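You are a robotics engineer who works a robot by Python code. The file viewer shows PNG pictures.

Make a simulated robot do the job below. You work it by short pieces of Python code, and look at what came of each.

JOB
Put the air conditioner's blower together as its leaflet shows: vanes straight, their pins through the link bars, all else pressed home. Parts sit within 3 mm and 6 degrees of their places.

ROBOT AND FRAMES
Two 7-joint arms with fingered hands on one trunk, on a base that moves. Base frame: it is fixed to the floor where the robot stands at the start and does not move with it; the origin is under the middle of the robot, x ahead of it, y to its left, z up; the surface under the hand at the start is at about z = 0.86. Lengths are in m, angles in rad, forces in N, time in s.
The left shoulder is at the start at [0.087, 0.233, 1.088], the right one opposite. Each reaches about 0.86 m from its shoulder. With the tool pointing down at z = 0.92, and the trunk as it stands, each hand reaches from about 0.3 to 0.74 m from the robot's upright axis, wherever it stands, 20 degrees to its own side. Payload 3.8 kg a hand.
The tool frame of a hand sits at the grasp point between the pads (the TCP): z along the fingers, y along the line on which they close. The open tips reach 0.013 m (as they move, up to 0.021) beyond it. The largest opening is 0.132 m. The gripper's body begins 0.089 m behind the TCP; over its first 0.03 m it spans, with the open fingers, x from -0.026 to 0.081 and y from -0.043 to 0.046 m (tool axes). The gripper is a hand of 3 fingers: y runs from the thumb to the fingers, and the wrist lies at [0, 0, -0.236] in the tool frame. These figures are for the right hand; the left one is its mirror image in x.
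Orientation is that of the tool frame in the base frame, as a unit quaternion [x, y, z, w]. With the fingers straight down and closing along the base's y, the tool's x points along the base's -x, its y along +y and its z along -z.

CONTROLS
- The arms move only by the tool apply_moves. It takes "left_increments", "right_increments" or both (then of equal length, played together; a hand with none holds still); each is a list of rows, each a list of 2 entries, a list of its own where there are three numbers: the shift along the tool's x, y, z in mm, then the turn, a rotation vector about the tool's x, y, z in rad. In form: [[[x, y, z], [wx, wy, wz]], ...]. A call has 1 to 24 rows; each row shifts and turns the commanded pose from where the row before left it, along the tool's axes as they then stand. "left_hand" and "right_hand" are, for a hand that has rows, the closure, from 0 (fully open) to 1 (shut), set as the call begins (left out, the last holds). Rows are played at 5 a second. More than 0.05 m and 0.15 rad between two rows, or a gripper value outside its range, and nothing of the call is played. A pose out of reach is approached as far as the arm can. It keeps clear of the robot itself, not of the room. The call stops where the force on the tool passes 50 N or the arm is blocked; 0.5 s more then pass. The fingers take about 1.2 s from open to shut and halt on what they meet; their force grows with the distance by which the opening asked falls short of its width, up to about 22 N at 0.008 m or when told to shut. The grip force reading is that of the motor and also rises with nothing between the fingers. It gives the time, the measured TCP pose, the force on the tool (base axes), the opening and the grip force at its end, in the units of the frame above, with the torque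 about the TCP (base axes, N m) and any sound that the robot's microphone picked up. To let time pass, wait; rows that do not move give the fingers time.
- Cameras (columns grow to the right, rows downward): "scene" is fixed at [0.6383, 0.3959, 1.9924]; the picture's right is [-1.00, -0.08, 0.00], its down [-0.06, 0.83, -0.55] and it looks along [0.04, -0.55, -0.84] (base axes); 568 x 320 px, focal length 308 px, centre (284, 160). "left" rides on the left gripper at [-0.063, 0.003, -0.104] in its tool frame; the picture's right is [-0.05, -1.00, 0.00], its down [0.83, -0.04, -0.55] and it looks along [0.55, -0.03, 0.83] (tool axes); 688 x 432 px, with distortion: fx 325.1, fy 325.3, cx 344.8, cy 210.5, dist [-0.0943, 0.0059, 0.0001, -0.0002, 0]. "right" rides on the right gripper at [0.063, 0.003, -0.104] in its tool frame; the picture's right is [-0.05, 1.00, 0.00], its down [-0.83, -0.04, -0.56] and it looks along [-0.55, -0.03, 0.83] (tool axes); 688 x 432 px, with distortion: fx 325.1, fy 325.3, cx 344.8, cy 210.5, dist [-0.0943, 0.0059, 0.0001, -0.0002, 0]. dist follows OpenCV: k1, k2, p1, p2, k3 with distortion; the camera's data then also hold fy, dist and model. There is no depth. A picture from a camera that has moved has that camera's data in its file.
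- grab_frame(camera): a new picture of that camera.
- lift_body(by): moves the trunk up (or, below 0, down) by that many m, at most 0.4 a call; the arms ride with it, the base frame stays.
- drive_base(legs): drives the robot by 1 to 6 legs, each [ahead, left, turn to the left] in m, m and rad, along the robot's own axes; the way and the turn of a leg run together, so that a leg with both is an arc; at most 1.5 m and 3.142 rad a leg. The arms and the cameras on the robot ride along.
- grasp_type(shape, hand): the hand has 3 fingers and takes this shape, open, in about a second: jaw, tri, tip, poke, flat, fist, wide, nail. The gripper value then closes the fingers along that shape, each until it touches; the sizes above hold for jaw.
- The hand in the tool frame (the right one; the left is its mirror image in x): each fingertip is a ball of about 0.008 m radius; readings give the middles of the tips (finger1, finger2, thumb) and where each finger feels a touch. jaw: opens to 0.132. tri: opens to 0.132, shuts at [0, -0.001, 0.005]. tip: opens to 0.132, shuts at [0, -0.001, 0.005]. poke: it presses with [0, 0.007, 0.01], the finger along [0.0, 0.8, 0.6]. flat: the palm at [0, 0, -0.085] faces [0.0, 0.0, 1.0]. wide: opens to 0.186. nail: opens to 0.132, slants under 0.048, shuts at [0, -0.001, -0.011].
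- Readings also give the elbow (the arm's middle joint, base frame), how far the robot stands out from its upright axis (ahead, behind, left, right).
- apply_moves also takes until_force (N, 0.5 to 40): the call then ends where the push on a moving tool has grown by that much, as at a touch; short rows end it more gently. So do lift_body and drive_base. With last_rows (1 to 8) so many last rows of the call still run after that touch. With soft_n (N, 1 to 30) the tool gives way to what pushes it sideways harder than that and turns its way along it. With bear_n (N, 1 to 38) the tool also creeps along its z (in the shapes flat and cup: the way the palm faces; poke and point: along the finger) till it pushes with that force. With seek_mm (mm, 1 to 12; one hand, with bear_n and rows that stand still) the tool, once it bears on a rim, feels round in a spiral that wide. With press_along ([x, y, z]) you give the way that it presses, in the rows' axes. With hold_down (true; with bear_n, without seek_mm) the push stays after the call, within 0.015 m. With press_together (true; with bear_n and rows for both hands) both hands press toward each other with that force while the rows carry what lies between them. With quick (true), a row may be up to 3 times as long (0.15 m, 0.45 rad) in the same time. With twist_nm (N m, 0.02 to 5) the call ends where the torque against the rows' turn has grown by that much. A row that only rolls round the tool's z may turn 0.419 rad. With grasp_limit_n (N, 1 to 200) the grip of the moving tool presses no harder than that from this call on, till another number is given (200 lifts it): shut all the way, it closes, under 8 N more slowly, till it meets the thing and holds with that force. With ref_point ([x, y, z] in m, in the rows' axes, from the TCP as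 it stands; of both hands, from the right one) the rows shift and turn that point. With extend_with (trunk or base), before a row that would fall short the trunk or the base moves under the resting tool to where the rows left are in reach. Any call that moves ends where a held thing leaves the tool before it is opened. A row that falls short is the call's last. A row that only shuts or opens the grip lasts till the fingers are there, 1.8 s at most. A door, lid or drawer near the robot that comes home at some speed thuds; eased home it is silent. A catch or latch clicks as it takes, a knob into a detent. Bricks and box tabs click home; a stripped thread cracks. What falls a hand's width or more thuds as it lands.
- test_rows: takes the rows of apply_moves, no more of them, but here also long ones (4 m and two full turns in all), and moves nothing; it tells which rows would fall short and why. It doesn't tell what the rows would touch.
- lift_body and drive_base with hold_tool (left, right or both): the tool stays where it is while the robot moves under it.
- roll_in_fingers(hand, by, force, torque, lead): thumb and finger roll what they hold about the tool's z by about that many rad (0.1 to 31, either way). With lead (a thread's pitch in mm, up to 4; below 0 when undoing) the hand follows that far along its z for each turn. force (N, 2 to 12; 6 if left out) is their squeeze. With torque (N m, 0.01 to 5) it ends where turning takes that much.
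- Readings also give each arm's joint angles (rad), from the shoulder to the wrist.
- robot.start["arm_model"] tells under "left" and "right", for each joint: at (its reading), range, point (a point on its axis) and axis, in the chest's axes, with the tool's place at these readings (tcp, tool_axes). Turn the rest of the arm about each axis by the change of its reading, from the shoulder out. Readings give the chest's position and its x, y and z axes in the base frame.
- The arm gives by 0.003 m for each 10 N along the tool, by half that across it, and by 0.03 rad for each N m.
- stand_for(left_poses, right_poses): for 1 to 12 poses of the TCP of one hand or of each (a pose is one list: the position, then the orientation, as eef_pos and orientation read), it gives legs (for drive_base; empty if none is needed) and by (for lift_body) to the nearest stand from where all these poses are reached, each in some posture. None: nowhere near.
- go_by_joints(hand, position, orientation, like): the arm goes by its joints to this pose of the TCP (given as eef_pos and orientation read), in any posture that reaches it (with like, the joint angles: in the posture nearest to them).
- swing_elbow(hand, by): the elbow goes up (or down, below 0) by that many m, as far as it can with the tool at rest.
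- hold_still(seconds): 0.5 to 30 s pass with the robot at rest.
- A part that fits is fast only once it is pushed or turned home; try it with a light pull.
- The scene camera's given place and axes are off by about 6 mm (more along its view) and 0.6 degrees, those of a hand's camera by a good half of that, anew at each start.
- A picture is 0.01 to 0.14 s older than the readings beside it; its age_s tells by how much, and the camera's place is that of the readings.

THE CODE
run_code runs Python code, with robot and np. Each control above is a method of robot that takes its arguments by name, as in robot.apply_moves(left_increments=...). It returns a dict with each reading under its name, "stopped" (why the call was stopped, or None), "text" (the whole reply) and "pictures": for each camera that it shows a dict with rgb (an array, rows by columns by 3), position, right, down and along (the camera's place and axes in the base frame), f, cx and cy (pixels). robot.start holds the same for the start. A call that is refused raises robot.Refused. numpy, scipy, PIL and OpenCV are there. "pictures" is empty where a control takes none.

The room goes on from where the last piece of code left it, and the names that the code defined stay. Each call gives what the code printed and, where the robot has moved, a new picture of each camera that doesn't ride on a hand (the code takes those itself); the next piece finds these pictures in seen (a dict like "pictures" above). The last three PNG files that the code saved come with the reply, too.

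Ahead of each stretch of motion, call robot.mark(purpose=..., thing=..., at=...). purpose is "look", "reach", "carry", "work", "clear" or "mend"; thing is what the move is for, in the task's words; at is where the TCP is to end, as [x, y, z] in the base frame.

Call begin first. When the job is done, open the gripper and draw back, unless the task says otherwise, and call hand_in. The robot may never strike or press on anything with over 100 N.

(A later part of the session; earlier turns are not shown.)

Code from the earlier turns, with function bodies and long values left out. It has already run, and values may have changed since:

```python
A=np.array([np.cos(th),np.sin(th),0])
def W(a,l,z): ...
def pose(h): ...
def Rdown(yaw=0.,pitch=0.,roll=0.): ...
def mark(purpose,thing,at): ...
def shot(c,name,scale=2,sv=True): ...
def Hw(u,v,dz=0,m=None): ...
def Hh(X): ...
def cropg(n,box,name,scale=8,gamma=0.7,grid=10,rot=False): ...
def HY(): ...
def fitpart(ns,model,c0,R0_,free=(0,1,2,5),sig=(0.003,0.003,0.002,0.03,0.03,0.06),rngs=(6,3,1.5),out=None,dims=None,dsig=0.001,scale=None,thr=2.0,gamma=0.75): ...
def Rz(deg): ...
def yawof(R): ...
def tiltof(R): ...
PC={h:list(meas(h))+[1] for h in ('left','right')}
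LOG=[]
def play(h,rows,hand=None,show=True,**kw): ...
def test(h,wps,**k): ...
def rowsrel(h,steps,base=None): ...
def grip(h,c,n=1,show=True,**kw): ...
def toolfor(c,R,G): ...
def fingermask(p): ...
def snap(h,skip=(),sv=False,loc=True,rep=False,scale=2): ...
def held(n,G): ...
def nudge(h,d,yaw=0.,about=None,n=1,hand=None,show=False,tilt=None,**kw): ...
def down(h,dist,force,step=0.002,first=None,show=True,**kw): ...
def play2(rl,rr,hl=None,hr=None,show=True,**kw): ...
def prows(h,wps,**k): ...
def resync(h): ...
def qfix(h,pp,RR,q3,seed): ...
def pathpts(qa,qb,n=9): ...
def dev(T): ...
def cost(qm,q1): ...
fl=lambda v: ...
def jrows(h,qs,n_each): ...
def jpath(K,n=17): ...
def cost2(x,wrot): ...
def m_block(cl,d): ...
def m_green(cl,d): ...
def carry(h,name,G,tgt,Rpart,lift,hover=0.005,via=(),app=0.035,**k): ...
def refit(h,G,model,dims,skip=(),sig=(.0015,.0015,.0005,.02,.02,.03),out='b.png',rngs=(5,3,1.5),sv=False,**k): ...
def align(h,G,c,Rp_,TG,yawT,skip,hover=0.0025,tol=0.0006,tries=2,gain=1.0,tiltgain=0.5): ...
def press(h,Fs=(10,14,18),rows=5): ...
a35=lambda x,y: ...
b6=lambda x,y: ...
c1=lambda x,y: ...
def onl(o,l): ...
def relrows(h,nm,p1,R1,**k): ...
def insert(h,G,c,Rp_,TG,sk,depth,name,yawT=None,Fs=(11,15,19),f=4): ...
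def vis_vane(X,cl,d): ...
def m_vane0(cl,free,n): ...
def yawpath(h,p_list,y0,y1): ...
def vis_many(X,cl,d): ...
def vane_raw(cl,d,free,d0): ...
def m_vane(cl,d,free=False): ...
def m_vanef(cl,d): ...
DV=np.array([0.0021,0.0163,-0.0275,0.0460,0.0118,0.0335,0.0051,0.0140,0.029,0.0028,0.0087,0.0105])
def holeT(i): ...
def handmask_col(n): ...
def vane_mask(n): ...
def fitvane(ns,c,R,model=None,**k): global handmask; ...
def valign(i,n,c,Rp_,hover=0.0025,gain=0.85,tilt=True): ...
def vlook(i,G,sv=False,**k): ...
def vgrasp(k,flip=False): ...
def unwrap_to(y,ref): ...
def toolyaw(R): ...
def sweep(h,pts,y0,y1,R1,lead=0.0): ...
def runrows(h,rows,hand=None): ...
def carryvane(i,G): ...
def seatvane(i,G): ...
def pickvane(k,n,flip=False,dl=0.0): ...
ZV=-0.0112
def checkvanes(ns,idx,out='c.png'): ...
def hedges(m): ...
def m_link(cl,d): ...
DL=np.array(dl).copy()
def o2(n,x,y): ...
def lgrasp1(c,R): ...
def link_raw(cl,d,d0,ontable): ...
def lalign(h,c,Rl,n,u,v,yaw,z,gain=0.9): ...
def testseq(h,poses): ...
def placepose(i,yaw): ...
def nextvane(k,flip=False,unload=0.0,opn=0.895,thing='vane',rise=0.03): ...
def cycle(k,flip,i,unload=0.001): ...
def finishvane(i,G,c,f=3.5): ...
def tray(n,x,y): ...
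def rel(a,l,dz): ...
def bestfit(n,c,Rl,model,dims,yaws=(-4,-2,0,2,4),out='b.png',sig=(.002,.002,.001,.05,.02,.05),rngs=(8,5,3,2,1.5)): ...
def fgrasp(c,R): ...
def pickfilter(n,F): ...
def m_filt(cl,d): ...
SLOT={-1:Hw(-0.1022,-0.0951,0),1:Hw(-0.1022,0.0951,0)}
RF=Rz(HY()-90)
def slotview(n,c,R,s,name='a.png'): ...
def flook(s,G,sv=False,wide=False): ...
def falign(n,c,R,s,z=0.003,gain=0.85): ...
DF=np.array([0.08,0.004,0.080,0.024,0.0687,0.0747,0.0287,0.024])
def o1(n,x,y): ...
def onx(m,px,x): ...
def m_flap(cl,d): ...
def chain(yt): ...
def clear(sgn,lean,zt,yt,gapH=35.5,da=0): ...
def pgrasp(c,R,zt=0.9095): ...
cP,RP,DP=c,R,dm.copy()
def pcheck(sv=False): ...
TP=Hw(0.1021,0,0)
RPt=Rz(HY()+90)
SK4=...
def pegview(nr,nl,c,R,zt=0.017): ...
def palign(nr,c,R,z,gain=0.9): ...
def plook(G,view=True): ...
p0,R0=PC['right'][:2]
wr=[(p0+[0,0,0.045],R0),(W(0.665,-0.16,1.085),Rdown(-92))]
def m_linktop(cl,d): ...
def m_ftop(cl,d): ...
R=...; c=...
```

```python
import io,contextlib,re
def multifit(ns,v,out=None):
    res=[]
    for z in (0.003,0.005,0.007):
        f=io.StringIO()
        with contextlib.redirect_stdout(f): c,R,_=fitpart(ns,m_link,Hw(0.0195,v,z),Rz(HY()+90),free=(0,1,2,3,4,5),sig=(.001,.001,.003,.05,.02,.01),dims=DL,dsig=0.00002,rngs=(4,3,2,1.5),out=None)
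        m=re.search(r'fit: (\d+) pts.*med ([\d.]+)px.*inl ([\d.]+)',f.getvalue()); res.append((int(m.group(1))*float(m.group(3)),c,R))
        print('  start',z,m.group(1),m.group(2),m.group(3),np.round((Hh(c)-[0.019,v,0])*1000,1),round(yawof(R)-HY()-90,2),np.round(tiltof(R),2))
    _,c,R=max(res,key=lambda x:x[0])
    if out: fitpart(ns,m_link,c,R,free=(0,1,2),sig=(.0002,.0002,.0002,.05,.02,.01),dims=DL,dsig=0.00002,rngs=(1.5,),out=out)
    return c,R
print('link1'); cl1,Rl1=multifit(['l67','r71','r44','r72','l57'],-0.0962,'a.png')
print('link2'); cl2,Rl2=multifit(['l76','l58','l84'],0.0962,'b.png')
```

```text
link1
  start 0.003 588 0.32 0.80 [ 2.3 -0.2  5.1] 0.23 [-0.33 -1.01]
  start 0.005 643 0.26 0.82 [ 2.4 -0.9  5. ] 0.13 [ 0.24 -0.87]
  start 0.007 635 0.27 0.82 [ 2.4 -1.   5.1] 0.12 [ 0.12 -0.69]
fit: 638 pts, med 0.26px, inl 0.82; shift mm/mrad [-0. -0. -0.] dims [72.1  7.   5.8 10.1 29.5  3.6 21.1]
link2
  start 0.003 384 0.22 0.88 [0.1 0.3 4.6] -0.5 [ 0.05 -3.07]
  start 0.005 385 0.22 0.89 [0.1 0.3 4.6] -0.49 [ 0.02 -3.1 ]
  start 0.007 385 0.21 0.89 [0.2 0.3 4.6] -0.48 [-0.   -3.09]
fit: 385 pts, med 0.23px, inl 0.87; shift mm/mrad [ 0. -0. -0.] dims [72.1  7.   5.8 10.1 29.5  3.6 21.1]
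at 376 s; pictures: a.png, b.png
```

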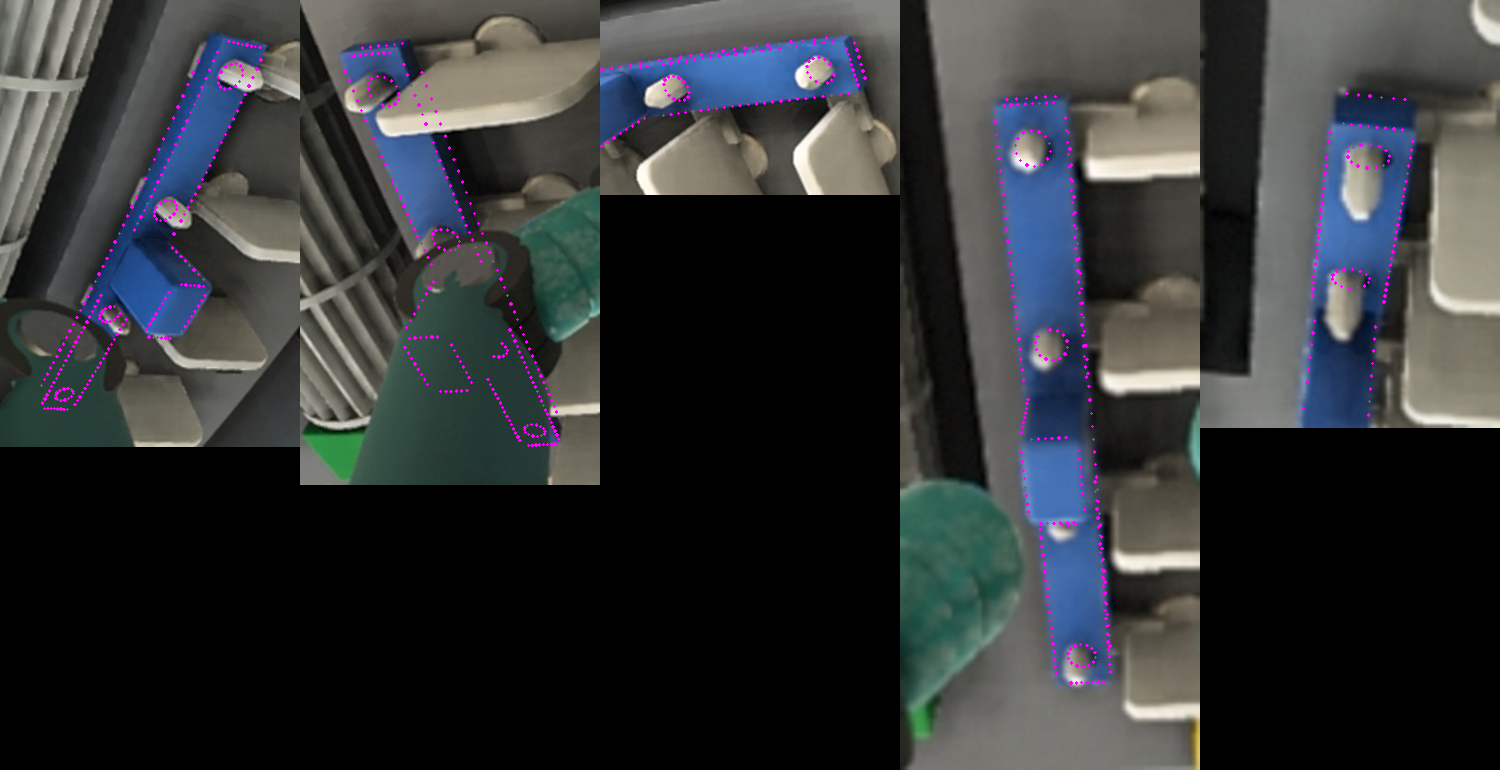

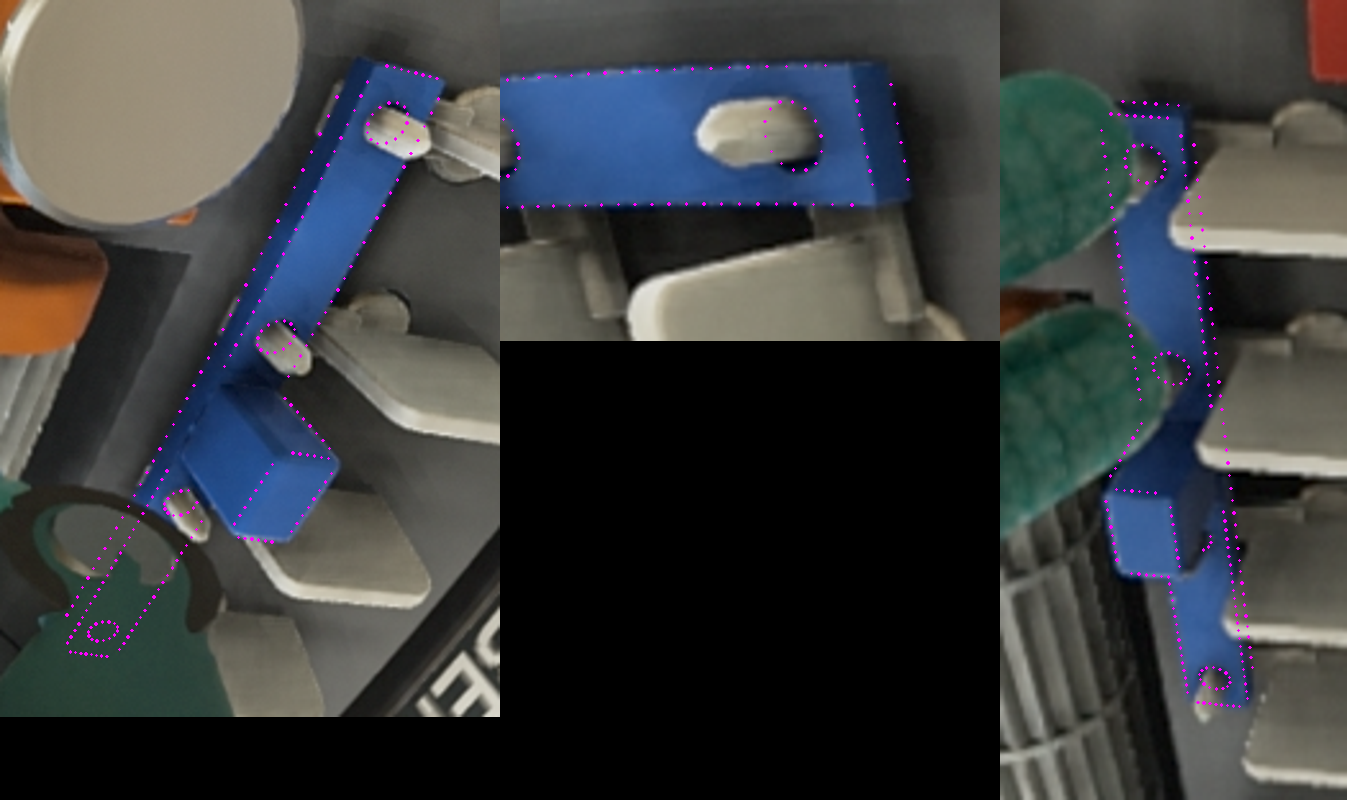

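```python
ds=np.full(len(DV),0.00002); ds[[8,9,10,5,1,2]]=[0.002,0.0003,0.0003,0.001,0.001,0.001]
for i,ns in ((7,['l47']),(6,['l47','r56']),(5,['l47','r56']),(4,['l47','r56','r62']),(1,['r34']),(2,['r34'])):
    c,R,dm=fitvane(ns,holeT(i)+[0,0,ZV],Rz(HY()+180),model=m_vane,free=(0,1,2,5),sig=(.0005,.0005,.001,.01,.01,.05),rngs=(4,2,1.5),dsig=ds,out=None)
    print('   vane',i,'hub off',np.round((Hh(c)-Hh(holeT(i)))*1000,1),'pin radius',round(dm[8]*1000,1),'pin u',round(Hh(c+R.apply([dm[8],0,0.014]))[0]*1000,1))
cropg('r72',[295,65,405,250],'a.png',scale=6,gamma=0.8)
```

```text
fit: 117 pts, med 0.13px, inl 0.92; shift mm/mrad [-0.1  0.   1.1 14.2] dims [  2.1  15.7 -28.6  46.   11.8  33.2   5.1  14.   28.1   3.    8.9  10.5]
   vane 7 hub off [  0.1  -0.  -10.1] pin radius 28.1 pin u 19.9
fit: 196 pts, med 0.26px, inl 0.93; shift mm/mrad [0.4 0.6 1.5 1.2] dims [  2.1  16.  -28.1  46.   11.8  33.3   5.1  14.   29.3   2.8   8.9  10.5]
   vane 6 hub off [-0.4 -0.6 -9.7] pin radius 29.3 pin u 18.3
fit: 199 pts, med 0.25px, inl 0.82; shift mm/mrad [ 0.  -0.1  1.3  3.1] dims [  2.1  15.9 -28.4  46.   11.8  33.2   5.1  14.   28.6   2.5   9.   10.5]
   vane 5 hub off [-0.   0.1 -9.9] pin radius 28.6 pin u 19.4
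fit: 356 pts, med 0.30px, inl 0.91; shift mm/mrad [  0.5  -0.2   1.1 -13.1] dims [  2.1  15.8 -27.3  46.   11.8  33.2   5.1  14.   28.    3.    8.9  10.5]
   vane 4 hub off [ -0.5   0.2 -10.1] pin radius 28.0 pin u 19.4
fit: 138 pts, med 0.27px, inl 0.95; shift mm/mrad [-0.4  0.7  0.9  2.9] dims [  2.1  15.6 -27.5  46.   11.8  32.9   5.1  14.   28.8   2.2   8.9  10.5]
   vane 1 hub off [  0.4  -0.7 -10.3] pin radius 28.8 pin u 19.6
fit: 116 pts, med 0.26px, inl 0.84; shift mm/mrad [-0.2  0.3  0.1 -5.4] dims [  2.1  15.7 -27.5  46.   11.8  33.3   5.1  14.   28.7   2.6   9.   10.5]
   vane 2 hub off [  0.2  -0.3 -11.1] pin radius 28.7 pin u 19.4
at 376 s; pictures: a.png
```

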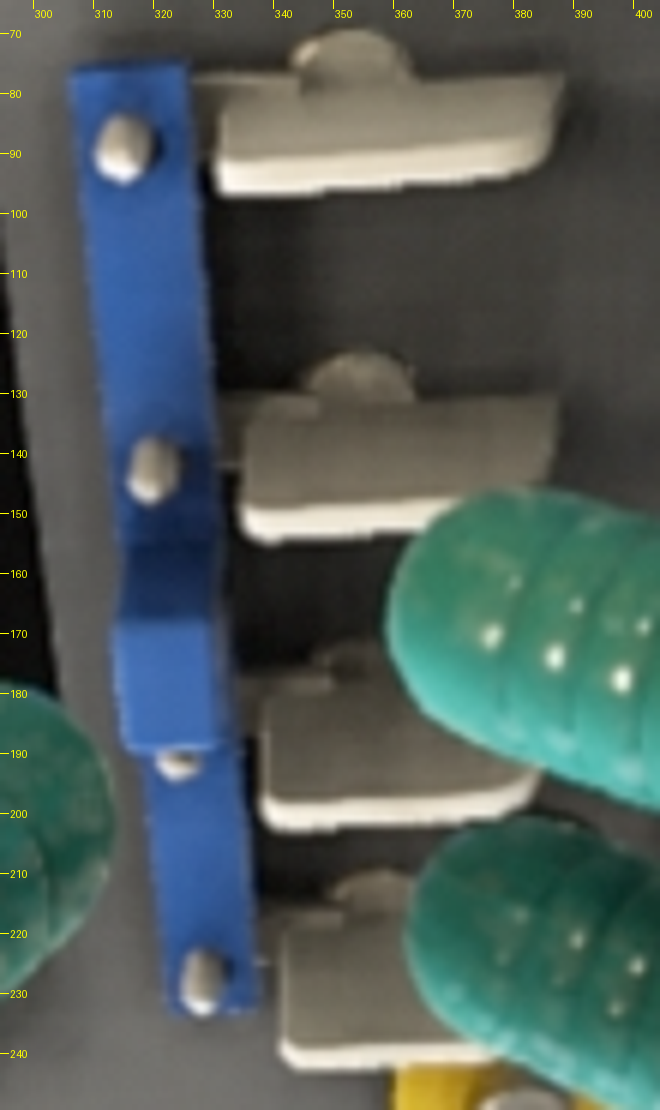

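```python
pl,Rl_=PC['left'][:2]; pr,Rr_=PC['right'][:2]
el,er=W(0.55,0.20,1.12),W(0.55,-0.36,1.12)
rl=prows('left',[(pl+[0,0,0.04]-0.04*A,Rl_),(el,Rl_)],n=9,blend=0.03); rr=prows('right',[(er,Rr_)],n=9)
tr=robot.test_rows(left_increments=rl,right_increments=rr); print(tr['text'][:200])
if 'every row' in tr['text']:
    mark('clear','blower',er)
    r=play2(rl,rr,hl=0.0,hr=0.0)
    nl=snap('left',skip=SK4,sv=True); shot('scene','s_end',sv=False); cropg('s_end',[235,90,375,240],'a.png',scale=6,gamma=0.85,grid=0)
```

```text
every row is in reach
left fingertips at the last pose, as now bent (base frame): [[0.544, 0.07, 1.115], [0.537, 0.047, 1.116], [0.625, 0.032, 1.117]]
right fingertips at the last pose, as now bent (b
t=377.8 stopped=None
 left: B=[0.5477 0.1992 1.124 ] H=[-0.0906  0.313   0.1986] ypr=[88.25 -0.05  0.32] F=[-0.1  0.1 -0.3] M=[-0.01  0.02  0.  ] w=0.1317 g=0.0 q=[ 2.48  1.57 -1.27  1.92 -0.95  1.97  0.99]
   meas-cmd mm [-2.3 -0.8  4. ] deg [-0.07  0.29  0.24]
 right: B=[ 0.5486 -0.361   1.1189] H=[-0.0694 -0.2468  0.1935] ypr=[-91.75   0.02  -0.16] F=[-0.3 -0.1  0.1] M=[ 0.03 -0.02  0.01] w=0.1301 g=0.2 q=[ 2.39  1.62 -1.19  1.94 -0.97  1.99 -2.1 ]
   meas-cmd mm [-1.4 -1.  -1.1] deg [-0.    0.18  0.2 ]
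at 378 s; pictures: scene, l85.png, a.png
```

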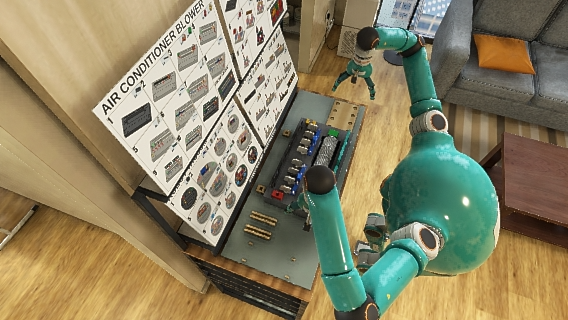

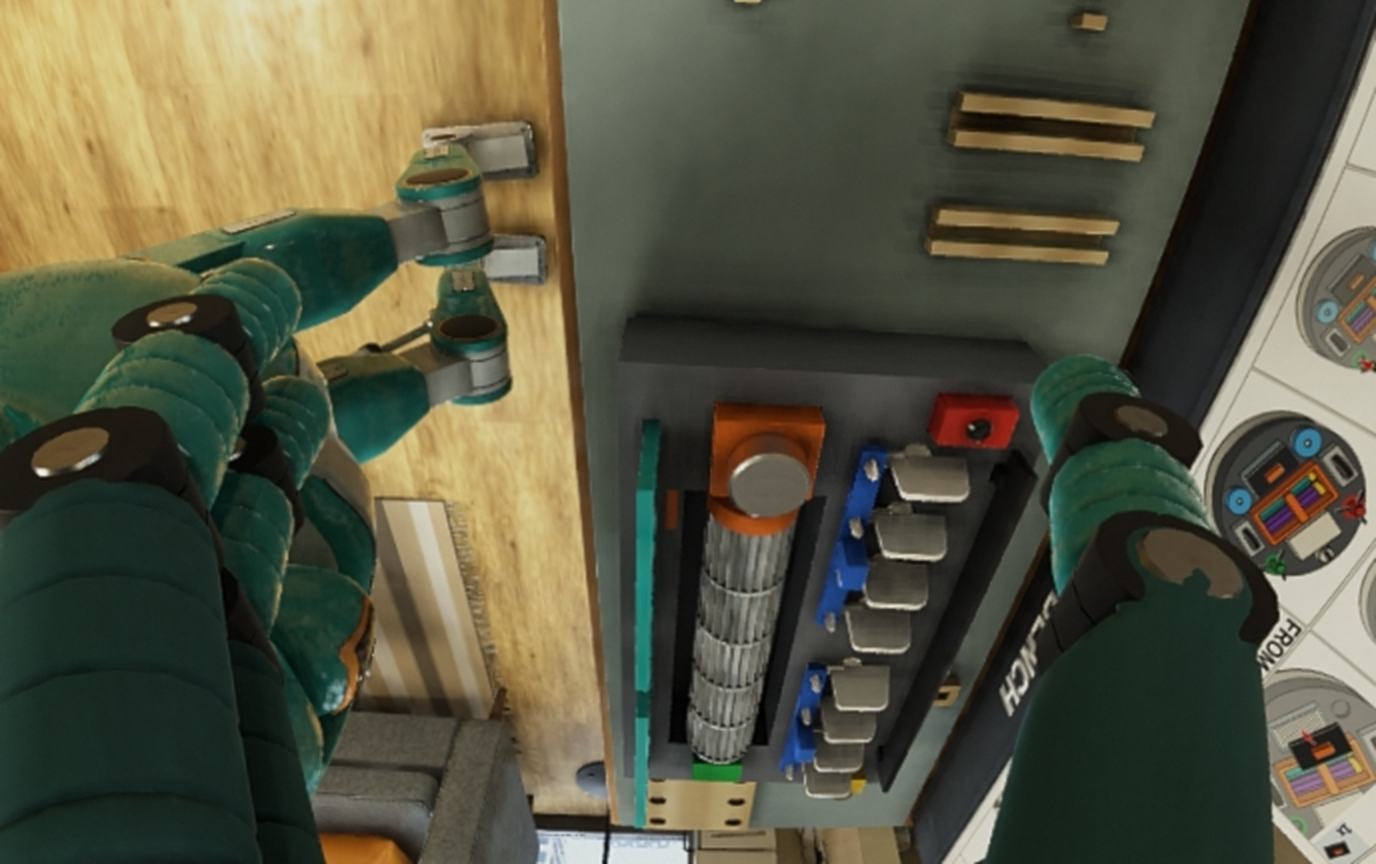

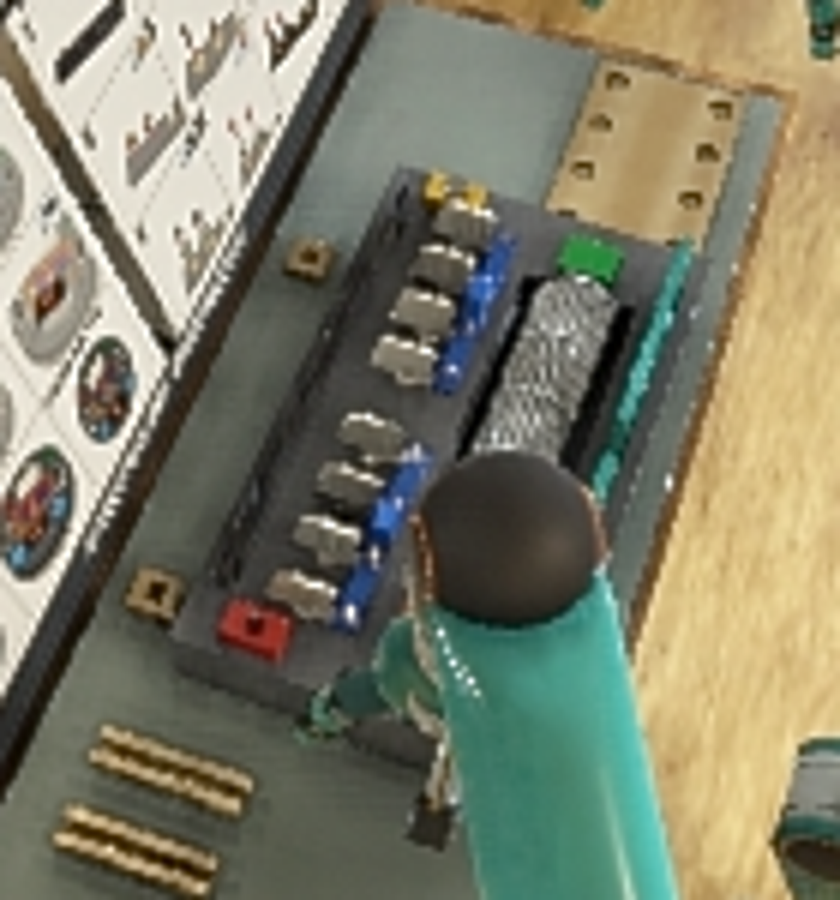

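```python
Z0F=0.03
for ns,s in ((['l85','l84','r72'],1),(['l85','r72','l76'],-1)):
    c,R,_=fitpart(ns,m_ftop,SLOT[s]+[0,0,-0.022],RF,free=(0,1,2,3,5),sig=(.0007,.0007,.002,.04,.002,.005),dims=DF,dsig=0.00002,rngs=(3,2,1.5),out=None); print('filter',s,np.round((Hh(c)-Hh(SLOT[s]))*1000,1),round(yawof(R)-HY()+90,2),np.round(tiltof(R),2))
Z0F=0
print([ (round(t_,1),[l for l in tx.split('\n') if l.startswith('heard')]) for h,t_,st,tx in LOG if 'heard' in tx])
```

```text
fit: 228 pts, med 0.30px, inl 0.94; shift mm/mrad [ 0.3  1.   0.7  1.8 -3.1] dims [80.   4.  80.  24.  68.7 74.7 28.7 24. ]
filter 1 [  1.   -0.3 -21.3] -0.18 [-0.  -0.1]
fit: 278 pts, med 0.26px, inl 0.93; shift mm/mrad [-0.1  0.3  0.6 -5.7 -0.4] dims [80.   4.  80.  24.  68.7 74.7 28.7 24. ]
filter -1 [  0.3   0.1 -21.4] -0.02 [0.01 0.33]
[(58.0, ['heard: snap']), (60.8, ['heard: pop']), (84.9, ['heard: snap']), (103.5, ['heard: snap']), (123.3, ['heard: snap']), (140.8, ['heard: snap']), (371.5, ['heard: snap'])]
at 378 s; pictures: none, as the robot has not moved
```

Request:
hand_in()

```text
Handed in.
```

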